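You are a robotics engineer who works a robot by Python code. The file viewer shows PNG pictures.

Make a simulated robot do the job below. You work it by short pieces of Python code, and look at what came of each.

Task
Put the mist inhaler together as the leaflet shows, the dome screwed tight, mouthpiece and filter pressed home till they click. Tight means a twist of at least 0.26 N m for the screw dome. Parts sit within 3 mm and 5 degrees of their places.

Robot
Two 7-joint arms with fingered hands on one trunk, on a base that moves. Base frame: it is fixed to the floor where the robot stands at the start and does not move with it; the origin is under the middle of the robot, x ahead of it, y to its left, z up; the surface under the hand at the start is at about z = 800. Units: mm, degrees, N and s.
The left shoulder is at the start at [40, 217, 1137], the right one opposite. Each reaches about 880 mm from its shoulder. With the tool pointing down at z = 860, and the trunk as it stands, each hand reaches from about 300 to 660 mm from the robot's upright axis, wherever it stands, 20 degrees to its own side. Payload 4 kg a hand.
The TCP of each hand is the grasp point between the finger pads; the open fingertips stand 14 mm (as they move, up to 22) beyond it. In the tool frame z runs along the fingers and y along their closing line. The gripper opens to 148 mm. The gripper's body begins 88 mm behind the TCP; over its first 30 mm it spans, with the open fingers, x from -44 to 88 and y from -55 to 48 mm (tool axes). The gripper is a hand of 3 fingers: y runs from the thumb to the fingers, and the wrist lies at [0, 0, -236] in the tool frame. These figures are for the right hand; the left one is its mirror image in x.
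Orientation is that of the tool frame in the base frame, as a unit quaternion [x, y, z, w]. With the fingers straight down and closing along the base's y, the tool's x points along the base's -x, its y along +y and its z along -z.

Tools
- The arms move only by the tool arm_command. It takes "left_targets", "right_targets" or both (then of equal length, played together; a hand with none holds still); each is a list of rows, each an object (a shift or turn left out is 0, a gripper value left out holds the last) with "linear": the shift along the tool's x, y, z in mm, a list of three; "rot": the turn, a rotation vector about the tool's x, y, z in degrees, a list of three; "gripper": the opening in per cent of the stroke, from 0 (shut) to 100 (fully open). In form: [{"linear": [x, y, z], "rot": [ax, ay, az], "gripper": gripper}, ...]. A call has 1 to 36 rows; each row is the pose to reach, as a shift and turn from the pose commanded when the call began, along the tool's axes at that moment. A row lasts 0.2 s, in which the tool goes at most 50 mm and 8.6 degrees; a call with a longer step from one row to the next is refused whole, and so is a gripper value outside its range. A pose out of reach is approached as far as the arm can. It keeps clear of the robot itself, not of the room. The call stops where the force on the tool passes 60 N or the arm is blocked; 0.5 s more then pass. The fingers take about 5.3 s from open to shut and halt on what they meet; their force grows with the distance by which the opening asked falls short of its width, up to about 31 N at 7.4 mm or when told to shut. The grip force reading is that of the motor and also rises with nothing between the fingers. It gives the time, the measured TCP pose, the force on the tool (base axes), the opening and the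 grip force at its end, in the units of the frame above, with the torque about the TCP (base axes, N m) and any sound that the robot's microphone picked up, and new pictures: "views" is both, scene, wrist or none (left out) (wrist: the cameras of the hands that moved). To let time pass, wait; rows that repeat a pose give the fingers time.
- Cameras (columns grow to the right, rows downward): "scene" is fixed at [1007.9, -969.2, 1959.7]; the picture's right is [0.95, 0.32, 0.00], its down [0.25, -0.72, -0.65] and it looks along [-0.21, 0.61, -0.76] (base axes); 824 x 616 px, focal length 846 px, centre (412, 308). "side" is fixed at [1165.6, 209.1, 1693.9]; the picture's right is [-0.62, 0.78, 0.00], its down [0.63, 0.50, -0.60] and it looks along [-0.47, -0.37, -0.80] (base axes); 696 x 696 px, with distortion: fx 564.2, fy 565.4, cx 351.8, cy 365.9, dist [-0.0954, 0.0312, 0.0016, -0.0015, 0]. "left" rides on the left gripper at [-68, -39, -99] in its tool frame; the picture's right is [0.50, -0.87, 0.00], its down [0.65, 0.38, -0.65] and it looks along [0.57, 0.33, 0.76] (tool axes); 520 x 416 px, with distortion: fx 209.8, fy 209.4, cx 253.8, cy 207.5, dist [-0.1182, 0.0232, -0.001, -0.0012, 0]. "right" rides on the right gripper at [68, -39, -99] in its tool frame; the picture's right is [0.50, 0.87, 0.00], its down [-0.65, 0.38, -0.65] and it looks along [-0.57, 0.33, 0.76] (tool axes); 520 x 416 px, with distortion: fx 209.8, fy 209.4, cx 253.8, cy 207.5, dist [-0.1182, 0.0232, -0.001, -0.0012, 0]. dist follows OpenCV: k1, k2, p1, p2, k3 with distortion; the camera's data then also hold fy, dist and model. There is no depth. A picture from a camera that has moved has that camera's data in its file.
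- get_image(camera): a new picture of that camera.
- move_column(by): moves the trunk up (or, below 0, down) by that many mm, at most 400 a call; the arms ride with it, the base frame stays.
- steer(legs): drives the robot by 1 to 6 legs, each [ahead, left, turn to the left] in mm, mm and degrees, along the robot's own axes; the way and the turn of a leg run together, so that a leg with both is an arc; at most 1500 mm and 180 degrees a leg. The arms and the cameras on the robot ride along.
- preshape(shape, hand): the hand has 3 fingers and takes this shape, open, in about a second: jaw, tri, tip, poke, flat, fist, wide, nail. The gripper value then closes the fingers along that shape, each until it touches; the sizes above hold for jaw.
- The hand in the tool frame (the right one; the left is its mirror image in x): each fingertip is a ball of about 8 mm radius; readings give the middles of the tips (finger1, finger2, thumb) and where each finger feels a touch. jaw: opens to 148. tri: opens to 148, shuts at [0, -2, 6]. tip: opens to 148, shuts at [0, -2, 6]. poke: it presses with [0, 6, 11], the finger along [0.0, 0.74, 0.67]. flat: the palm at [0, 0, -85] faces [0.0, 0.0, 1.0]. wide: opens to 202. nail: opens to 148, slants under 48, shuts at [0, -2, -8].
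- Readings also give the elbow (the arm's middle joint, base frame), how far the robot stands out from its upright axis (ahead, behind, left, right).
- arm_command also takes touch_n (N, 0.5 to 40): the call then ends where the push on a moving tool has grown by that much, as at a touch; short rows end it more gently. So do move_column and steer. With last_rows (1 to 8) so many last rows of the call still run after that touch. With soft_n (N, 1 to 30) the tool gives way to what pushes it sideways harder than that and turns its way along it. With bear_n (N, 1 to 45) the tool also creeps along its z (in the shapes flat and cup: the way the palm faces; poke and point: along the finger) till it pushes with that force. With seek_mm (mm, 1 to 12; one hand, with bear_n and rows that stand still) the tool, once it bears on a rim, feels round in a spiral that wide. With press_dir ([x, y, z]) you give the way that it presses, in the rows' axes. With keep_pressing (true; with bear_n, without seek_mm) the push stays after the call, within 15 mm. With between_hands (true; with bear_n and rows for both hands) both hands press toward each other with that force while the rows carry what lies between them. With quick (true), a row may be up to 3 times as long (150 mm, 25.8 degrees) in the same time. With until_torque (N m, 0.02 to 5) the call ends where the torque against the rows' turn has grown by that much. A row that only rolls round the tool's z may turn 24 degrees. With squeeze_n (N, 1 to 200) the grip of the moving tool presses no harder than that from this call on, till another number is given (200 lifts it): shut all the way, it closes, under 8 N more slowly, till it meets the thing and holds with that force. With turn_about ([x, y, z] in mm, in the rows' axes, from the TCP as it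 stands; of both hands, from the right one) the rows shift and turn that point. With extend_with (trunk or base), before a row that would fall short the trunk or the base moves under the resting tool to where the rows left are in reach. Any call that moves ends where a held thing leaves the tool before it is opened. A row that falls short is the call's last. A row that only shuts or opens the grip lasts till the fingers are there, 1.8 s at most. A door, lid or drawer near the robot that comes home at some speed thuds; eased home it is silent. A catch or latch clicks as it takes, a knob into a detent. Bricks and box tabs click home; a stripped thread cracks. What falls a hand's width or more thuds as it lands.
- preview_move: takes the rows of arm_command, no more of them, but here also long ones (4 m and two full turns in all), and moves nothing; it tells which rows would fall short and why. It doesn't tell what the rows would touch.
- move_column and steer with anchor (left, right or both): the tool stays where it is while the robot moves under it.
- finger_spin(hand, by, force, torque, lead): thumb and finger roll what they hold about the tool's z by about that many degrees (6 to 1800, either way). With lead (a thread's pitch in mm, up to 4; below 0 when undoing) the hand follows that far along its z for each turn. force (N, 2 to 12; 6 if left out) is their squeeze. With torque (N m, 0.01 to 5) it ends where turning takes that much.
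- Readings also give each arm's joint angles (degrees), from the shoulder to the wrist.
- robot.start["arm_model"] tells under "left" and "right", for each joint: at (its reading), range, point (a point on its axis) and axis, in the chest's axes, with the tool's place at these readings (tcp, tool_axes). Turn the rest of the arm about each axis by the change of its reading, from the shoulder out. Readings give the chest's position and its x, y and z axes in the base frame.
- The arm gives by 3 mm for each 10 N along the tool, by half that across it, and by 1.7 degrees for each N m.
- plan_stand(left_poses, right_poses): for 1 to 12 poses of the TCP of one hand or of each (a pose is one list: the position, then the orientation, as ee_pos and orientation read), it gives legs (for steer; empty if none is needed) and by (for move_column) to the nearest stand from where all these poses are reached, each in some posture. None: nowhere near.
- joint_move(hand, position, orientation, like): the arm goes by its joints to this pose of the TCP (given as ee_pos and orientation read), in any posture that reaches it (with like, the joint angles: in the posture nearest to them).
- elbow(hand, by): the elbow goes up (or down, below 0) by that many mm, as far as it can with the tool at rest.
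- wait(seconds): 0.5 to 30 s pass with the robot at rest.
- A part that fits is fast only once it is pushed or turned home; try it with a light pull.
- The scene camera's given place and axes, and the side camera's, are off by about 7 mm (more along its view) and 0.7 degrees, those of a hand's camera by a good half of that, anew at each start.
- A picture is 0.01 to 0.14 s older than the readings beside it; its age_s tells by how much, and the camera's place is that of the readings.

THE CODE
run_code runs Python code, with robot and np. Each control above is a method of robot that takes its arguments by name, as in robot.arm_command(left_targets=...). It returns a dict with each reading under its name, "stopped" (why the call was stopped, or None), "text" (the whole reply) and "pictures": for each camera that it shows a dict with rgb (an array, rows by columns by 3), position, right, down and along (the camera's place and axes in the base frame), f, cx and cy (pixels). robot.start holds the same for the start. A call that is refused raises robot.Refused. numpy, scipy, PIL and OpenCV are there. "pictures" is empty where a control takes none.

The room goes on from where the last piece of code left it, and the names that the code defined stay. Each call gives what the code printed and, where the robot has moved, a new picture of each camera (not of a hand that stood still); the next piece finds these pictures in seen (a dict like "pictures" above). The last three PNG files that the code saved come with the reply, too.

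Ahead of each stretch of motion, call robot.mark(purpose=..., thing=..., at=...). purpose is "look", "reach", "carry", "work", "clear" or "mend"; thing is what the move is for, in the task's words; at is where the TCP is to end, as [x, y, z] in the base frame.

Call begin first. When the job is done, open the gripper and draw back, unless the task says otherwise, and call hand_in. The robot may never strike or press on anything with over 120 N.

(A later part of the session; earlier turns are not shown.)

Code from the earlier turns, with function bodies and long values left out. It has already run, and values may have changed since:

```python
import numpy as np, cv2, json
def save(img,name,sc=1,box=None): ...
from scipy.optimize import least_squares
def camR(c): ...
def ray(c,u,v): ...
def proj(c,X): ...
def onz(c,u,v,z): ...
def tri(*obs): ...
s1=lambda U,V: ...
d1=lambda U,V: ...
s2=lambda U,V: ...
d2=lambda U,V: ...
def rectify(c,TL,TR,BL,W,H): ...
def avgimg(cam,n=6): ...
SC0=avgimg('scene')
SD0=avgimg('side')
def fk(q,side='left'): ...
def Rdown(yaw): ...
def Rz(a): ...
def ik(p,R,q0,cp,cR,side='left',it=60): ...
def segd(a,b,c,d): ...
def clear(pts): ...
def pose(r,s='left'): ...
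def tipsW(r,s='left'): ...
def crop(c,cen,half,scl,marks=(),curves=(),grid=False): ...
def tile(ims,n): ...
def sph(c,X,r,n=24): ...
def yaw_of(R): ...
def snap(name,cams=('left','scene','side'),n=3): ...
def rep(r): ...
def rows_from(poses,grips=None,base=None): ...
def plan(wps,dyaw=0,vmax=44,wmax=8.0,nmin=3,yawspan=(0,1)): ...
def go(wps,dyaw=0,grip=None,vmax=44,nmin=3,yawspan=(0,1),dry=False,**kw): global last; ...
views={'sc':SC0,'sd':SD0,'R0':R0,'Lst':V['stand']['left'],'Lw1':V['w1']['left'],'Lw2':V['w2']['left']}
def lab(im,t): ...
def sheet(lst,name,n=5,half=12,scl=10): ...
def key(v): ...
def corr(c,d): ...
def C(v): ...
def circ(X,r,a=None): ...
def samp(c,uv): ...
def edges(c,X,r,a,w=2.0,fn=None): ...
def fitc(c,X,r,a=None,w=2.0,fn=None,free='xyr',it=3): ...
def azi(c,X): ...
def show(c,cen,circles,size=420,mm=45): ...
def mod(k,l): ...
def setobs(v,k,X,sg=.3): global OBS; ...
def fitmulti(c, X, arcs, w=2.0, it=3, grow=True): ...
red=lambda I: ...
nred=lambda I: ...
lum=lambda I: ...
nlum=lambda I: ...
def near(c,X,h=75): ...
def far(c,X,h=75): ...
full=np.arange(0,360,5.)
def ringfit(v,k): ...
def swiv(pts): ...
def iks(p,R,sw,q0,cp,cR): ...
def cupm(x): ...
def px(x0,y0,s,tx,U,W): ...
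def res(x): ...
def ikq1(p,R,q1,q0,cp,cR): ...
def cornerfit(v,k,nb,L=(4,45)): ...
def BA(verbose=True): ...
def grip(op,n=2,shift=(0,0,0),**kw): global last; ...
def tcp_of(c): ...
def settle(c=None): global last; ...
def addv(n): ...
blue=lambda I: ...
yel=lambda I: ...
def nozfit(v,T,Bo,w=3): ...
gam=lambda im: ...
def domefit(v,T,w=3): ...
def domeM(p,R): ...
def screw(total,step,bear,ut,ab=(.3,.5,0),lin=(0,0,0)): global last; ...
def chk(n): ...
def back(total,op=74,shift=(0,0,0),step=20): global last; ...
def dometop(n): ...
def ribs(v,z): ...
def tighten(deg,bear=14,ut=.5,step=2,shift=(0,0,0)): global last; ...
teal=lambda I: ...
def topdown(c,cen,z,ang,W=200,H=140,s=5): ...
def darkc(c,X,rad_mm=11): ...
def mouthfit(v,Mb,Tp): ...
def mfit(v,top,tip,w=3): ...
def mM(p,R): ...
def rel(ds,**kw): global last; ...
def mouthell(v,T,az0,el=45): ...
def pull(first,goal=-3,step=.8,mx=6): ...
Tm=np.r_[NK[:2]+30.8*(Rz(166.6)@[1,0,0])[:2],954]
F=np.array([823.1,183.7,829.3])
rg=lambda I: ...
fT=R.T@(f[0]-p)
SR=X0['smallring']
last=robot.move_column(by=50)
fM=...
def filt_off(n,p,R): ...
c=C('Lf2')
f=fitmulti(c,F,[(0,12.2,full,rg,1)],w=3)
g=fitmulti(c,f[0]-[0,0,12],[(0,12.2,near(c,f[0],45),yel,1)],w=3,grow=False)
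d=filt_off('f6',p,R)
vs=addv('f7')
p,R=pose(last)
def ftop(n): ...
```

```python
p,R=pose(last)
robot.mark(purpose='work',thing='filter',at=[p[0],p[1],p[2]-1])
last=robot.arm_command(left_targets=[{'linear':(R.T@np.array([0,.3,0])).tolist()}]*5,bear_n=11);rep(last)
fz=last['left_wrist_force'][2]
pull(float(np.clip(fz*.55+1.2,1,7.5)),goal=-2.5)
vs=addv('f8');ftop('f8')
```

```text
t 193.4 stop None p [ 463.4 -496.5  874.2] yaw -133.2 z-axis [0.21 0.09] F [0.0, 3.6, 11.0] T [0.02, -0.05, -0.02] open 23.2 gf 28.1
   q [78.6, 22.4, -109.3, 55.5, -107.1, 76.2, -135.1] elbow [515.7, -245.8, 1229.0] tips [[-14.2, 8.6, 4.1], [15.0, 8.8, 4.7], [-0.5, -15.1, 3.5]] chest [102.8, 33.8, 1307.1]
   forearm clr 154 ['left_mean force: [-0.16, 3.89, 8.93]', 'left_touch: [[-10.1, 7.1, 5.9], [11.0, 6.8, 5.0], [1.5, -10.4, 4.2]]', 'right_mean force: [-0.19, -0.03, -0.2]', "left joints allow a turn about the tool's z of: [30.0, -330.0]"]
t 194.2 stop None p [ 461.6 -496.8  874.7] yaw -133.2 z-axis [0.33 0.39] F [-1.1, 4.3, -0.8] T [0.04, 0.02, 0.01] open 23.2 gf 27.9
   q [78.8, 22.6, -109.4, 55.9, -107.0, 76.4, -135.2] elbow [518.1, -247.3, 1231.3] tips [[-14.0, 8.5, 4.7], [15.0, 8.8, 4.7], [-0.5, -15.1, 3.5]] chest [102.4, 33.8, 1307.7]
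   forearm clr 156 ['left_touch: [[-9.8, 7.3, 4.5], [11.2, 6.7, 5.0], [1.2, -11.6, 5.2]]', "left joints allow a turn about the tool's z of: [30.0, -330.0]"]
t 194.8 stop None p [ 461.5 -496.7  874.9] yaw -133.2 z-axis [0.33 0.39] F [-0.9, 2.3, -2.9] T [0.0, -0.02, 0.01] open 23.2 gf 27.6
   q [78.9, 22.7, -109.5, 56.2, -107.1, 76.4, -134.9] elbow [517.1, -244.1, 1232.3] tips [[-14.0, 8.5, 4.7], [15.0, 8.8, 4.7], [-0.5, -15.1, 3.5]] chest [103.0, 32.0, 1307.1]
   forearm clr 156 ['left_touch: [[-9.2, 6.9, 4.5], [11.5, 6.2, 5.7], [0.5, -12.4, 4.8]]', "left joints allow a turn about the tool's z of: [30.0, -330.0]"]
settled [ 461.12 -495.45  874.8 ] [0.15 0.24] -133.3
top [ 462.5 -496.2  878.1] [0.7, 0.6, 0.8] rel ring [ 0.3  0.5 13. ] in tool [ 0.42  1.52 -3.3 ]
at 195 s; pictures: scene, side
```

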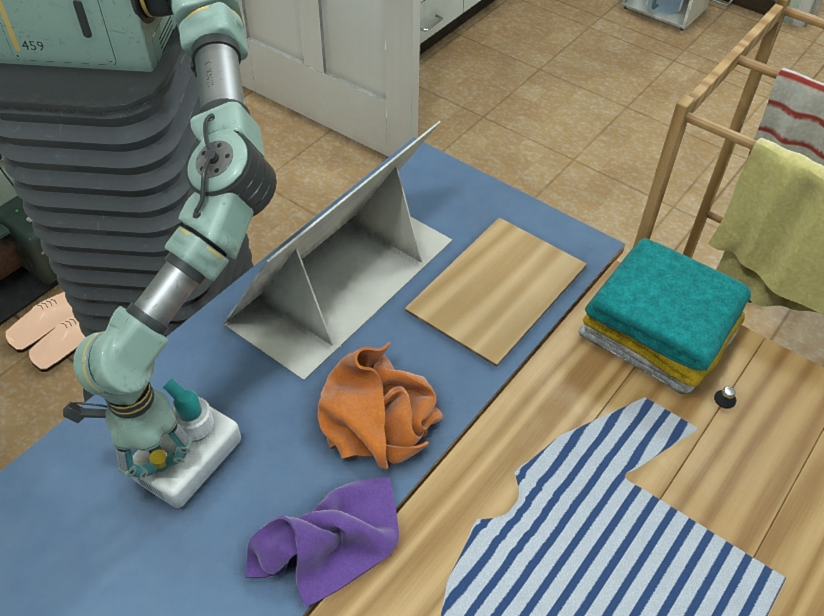

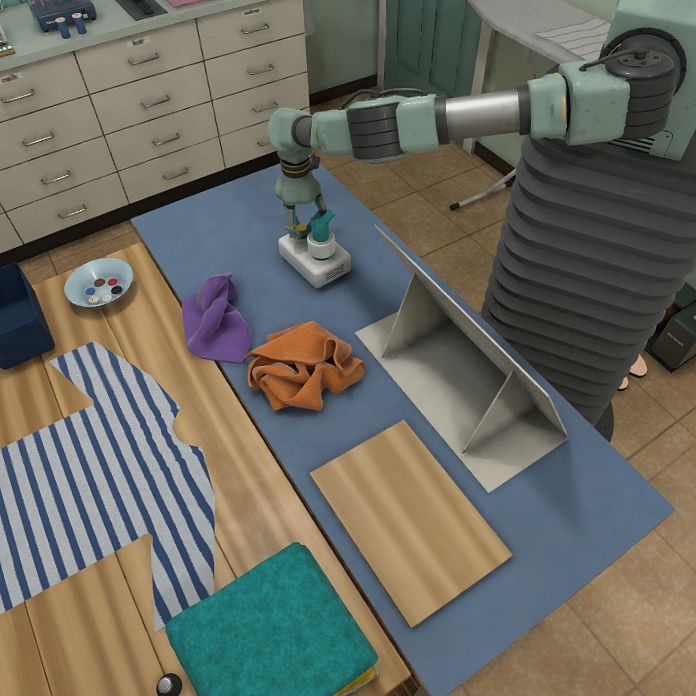

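```python
p,R=pose(last)
robot.mark(purpose='clear',thing='filter',at=[400,-470,1070])
grip(40,n=1,shift=[0,.3,-.5])
go([p+[0,-1,112]],vmax=18)
addv('f9')
go([[400,-470,1070]],grip=148,vmax=25)
vs=addv('end')
cen=np.array([472,-455,885.])
save(tile([show(C(v),cen,[],560,105) for v in vs],3),'a.png')
for v in('sc_end','sd_end','Lf9','Lend'):
    c=C(v);T=np.array([462.3,-496.6,877.6]);print(v,fitmulti(c,T,[(0,12.2,far(c,T,90),yel,1),(0,12,near(c,T,60),rg,1)],w=3))
print(mouthell('Lend',Tm,166),mouthell('Lf4',Tm,166))
d1_=np.abs(views['sc_end']['rgb'].astype(int)-SC0['rgb']).max(2);d2_=np.abs(views['sd_end']['rgb'].astype(int)-SD0['rgb']).max(2)
save(np.hstack([(d1_*3).clip(0,255),(d2_[80:]*3).clip(0,255)]).astype(np.uint8),'b.png')
```

```text
t 196.7 stop None p [ 461.3 -496.6  875.7] yaw -133.3 z-axis [0.17 0.2 ] F [-0.8, 0.6, -0.5] T [-0.03, -0.02, -0.03] open 39.4 gf 0.0
   q [79.1, 23.0, -109.5, 56.8, -107.3, 76.3, -134.5] elbow [520.1, -243.1, 1232.5] tips [[-23.8, 15.0, 6.4], [24.1, 13.5, 6.0], [0.3, -27.0, 5.8]] chest [102.8, 31.9, 1307.1]
   forearm clr 156 ["left joints allow a turn about the tool's z of: [30.0, -330.0]"]
t 199.2 stop None p [ 461.  -495.7  987.3] yaw -133.3 z-axis [-0.11 -0.05] F [0.0, -0.7, 0.0] T [0.05, 0.02, 0.01] open 38.5 gf 0.0
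   q [91.4, 27.5, -110.2, 68.3, -106.1, 85.5, -133.4] elbow [547.3, -236.8, 1304.6] tips [[-23.8, 15.0, 6.4], [24.5, 14.7, 5.9], [0.3, -27.0, 5.8]] chest [102.9, 32.0, 1307.1]
   forearm clr 227 ["left joints allow a turn about the tool's z of: [30.0, -330.0]"]
settled [ 459.63 -495.49  986.85] [-0.25 -0.04] -133.4
t 201.2 stop None p [ 402.2 -469.8 1067.5] yaw -133.3 z-axis [-0.06 -0.15] F [0.3, -0.5, 0.0] T [0.0, -0.05, 0.02] open 147.0 gf 0.1
   q [100.8, 28.1, -109.1, 83.3, -106.2, 92.1, -122.7] elbow [547.8, -229.3, 1360.0] tips [[-70.9, 41.6, 6.3], [70.7, 41.4, 5.9], [0.6, -81.5, 6.2]] chest [102.7, 32.2, 1307.1]
   forearm clr 286 ["left joints allow a turn about the tool's z of: [50.0, -320.0]"]
settled [ 401.99 -468.86 1068.48] [-0.22 -0.09] -133.1
sc_end (array([ 462.7 , -497.09,  877.6 ]), np.float64(-0.38), 0.09, 63)
sd_end (array([ 462.57, -496.82,  877.6 ]), np.float64(-0.39), 0.1, 63)
Lf9 (array([ 461.56, -496.1 ,  877.6 ]), np.float64(-0.19), 0.1, 63)
Lend (array([ 462.43, -496.14,  877.6 ]), np.float64(-0.31), 0.1, 63)
Traceback (most recent call last):
  File "code65", line 13, in <module>
    print(mouthell('Lend',Tm,166),mouthell('Lf4',Tm,166))
                                  ~~~~~~~~^^^^^^^^^^^^^^
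  File "code55", line 3, in mouthell
    c=C(v);t=darkc(c,T);T=onz(c,*t,T[2])
                          ~~~^^^^^^^^^^^
TypeError: Value after * must be an iterable, not NoneType
at 201 s; pictures: scene, left, side, a.png
```

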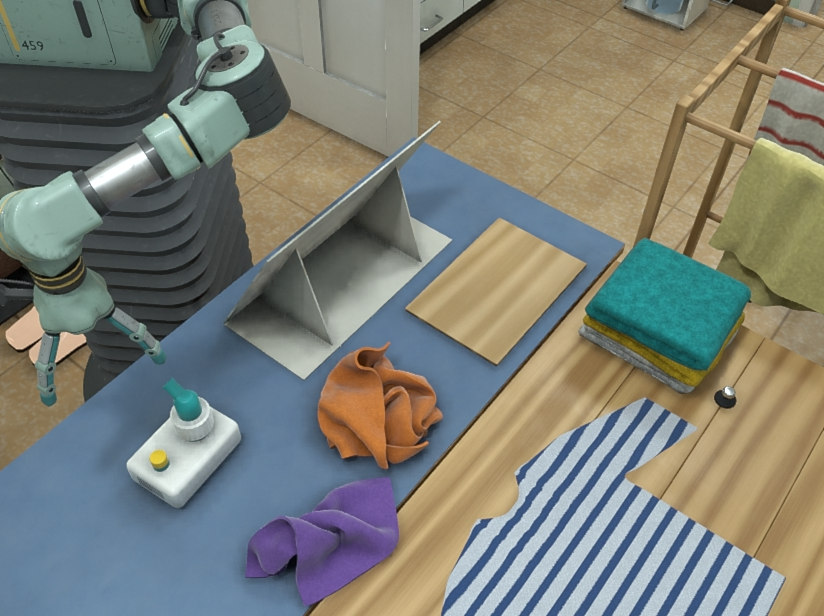

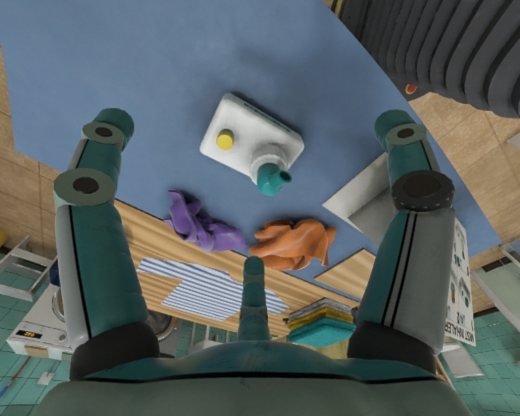

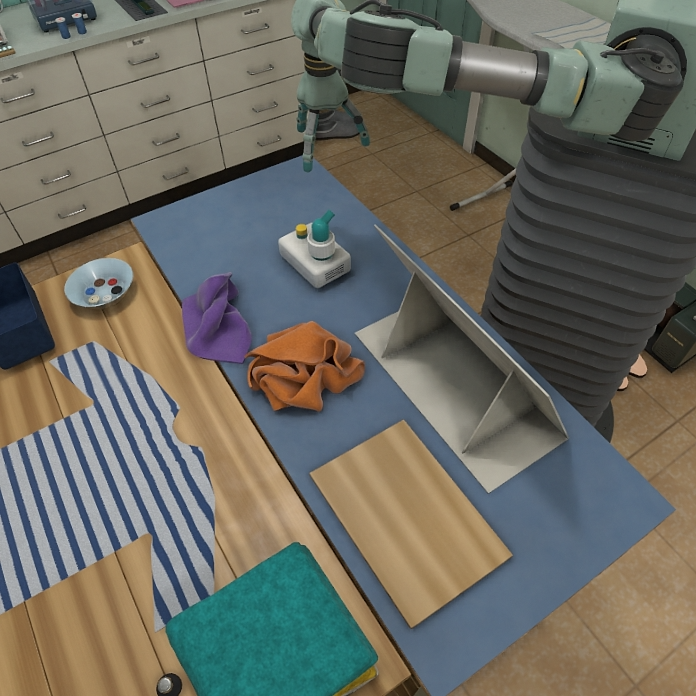

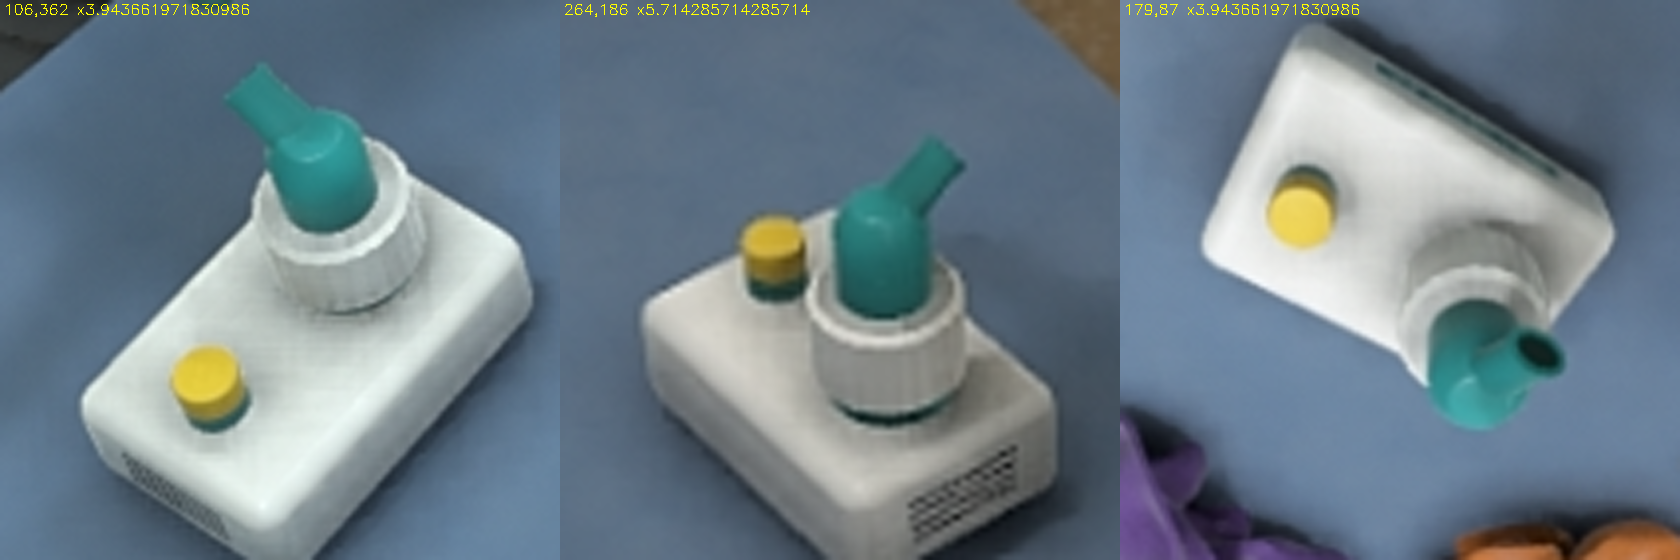

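```python
x=mouthell('Lend',Tm,166);d=x[:2]-np.array([479.8,-423.4]);print(x,np.degrees(np.arctan2(d[1],d[0])))
df=lambda a,b:(np.abs(a['rgb'].astype(int)-b['rgb']).max(2)*3).clip(0,255).astype(np.uint8)
save(np.hstack([df(views['sc_end'],SC0),df(views['sd_end'],SD0)[80:]]),'b.png')
save(np.hstack([crop(views[v],(186,408),36,6) for v in('sc_f3','sc_end')]+[crop(views[v],(322,232),27,8) for v in('sd_f3','sd_end')]),'a.png')
```

```text
[ 447.84 -416.47  165.56    7.62    4.46] 167.75850406750246
at 201 s; pictures: b.png, a.png
```

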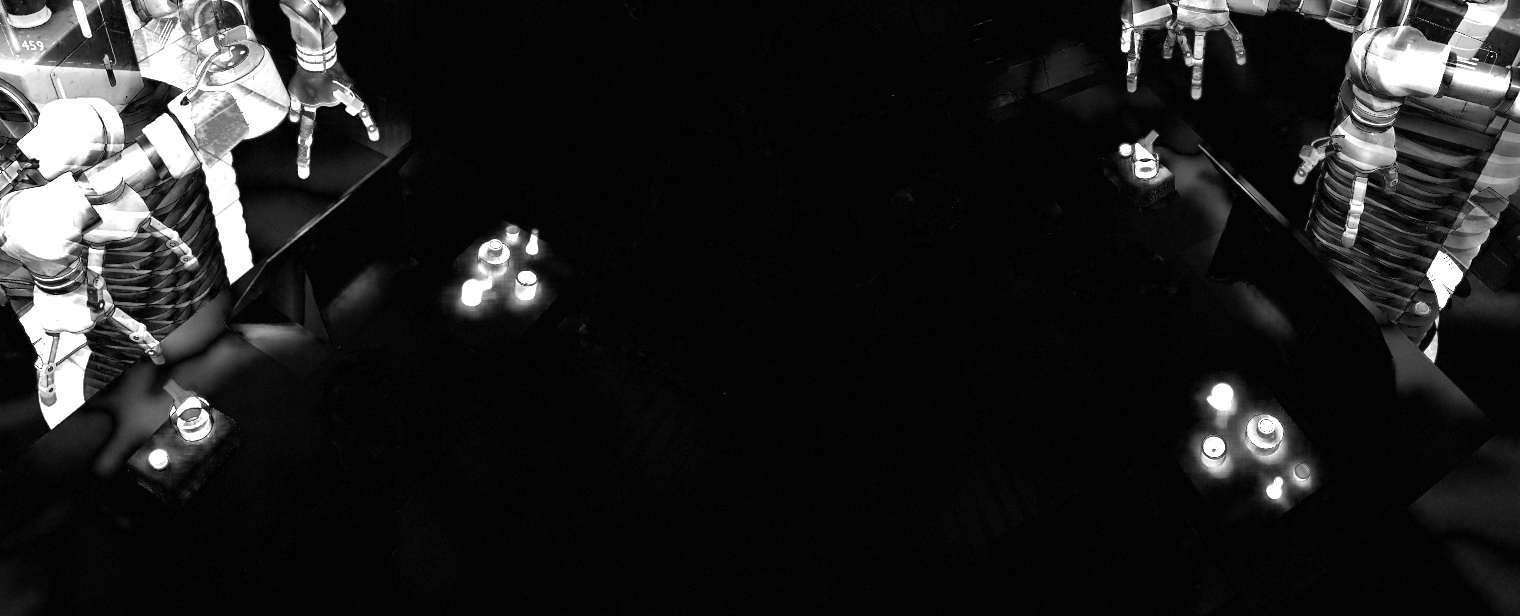

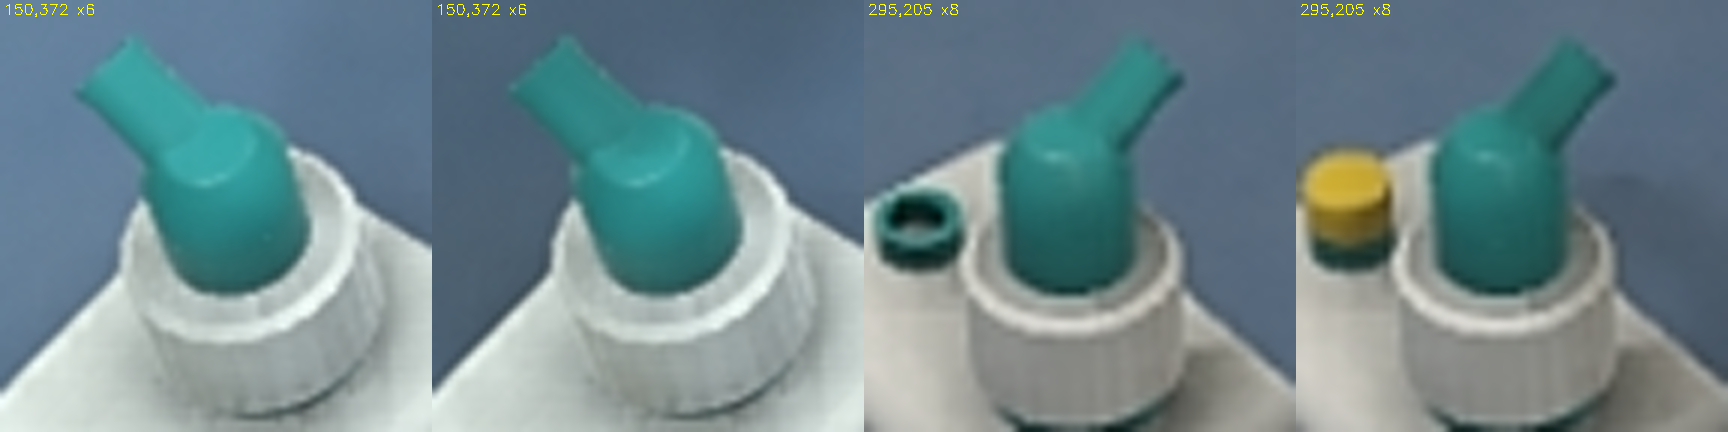

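Request:
hand_in()

```text
Handed in.
```

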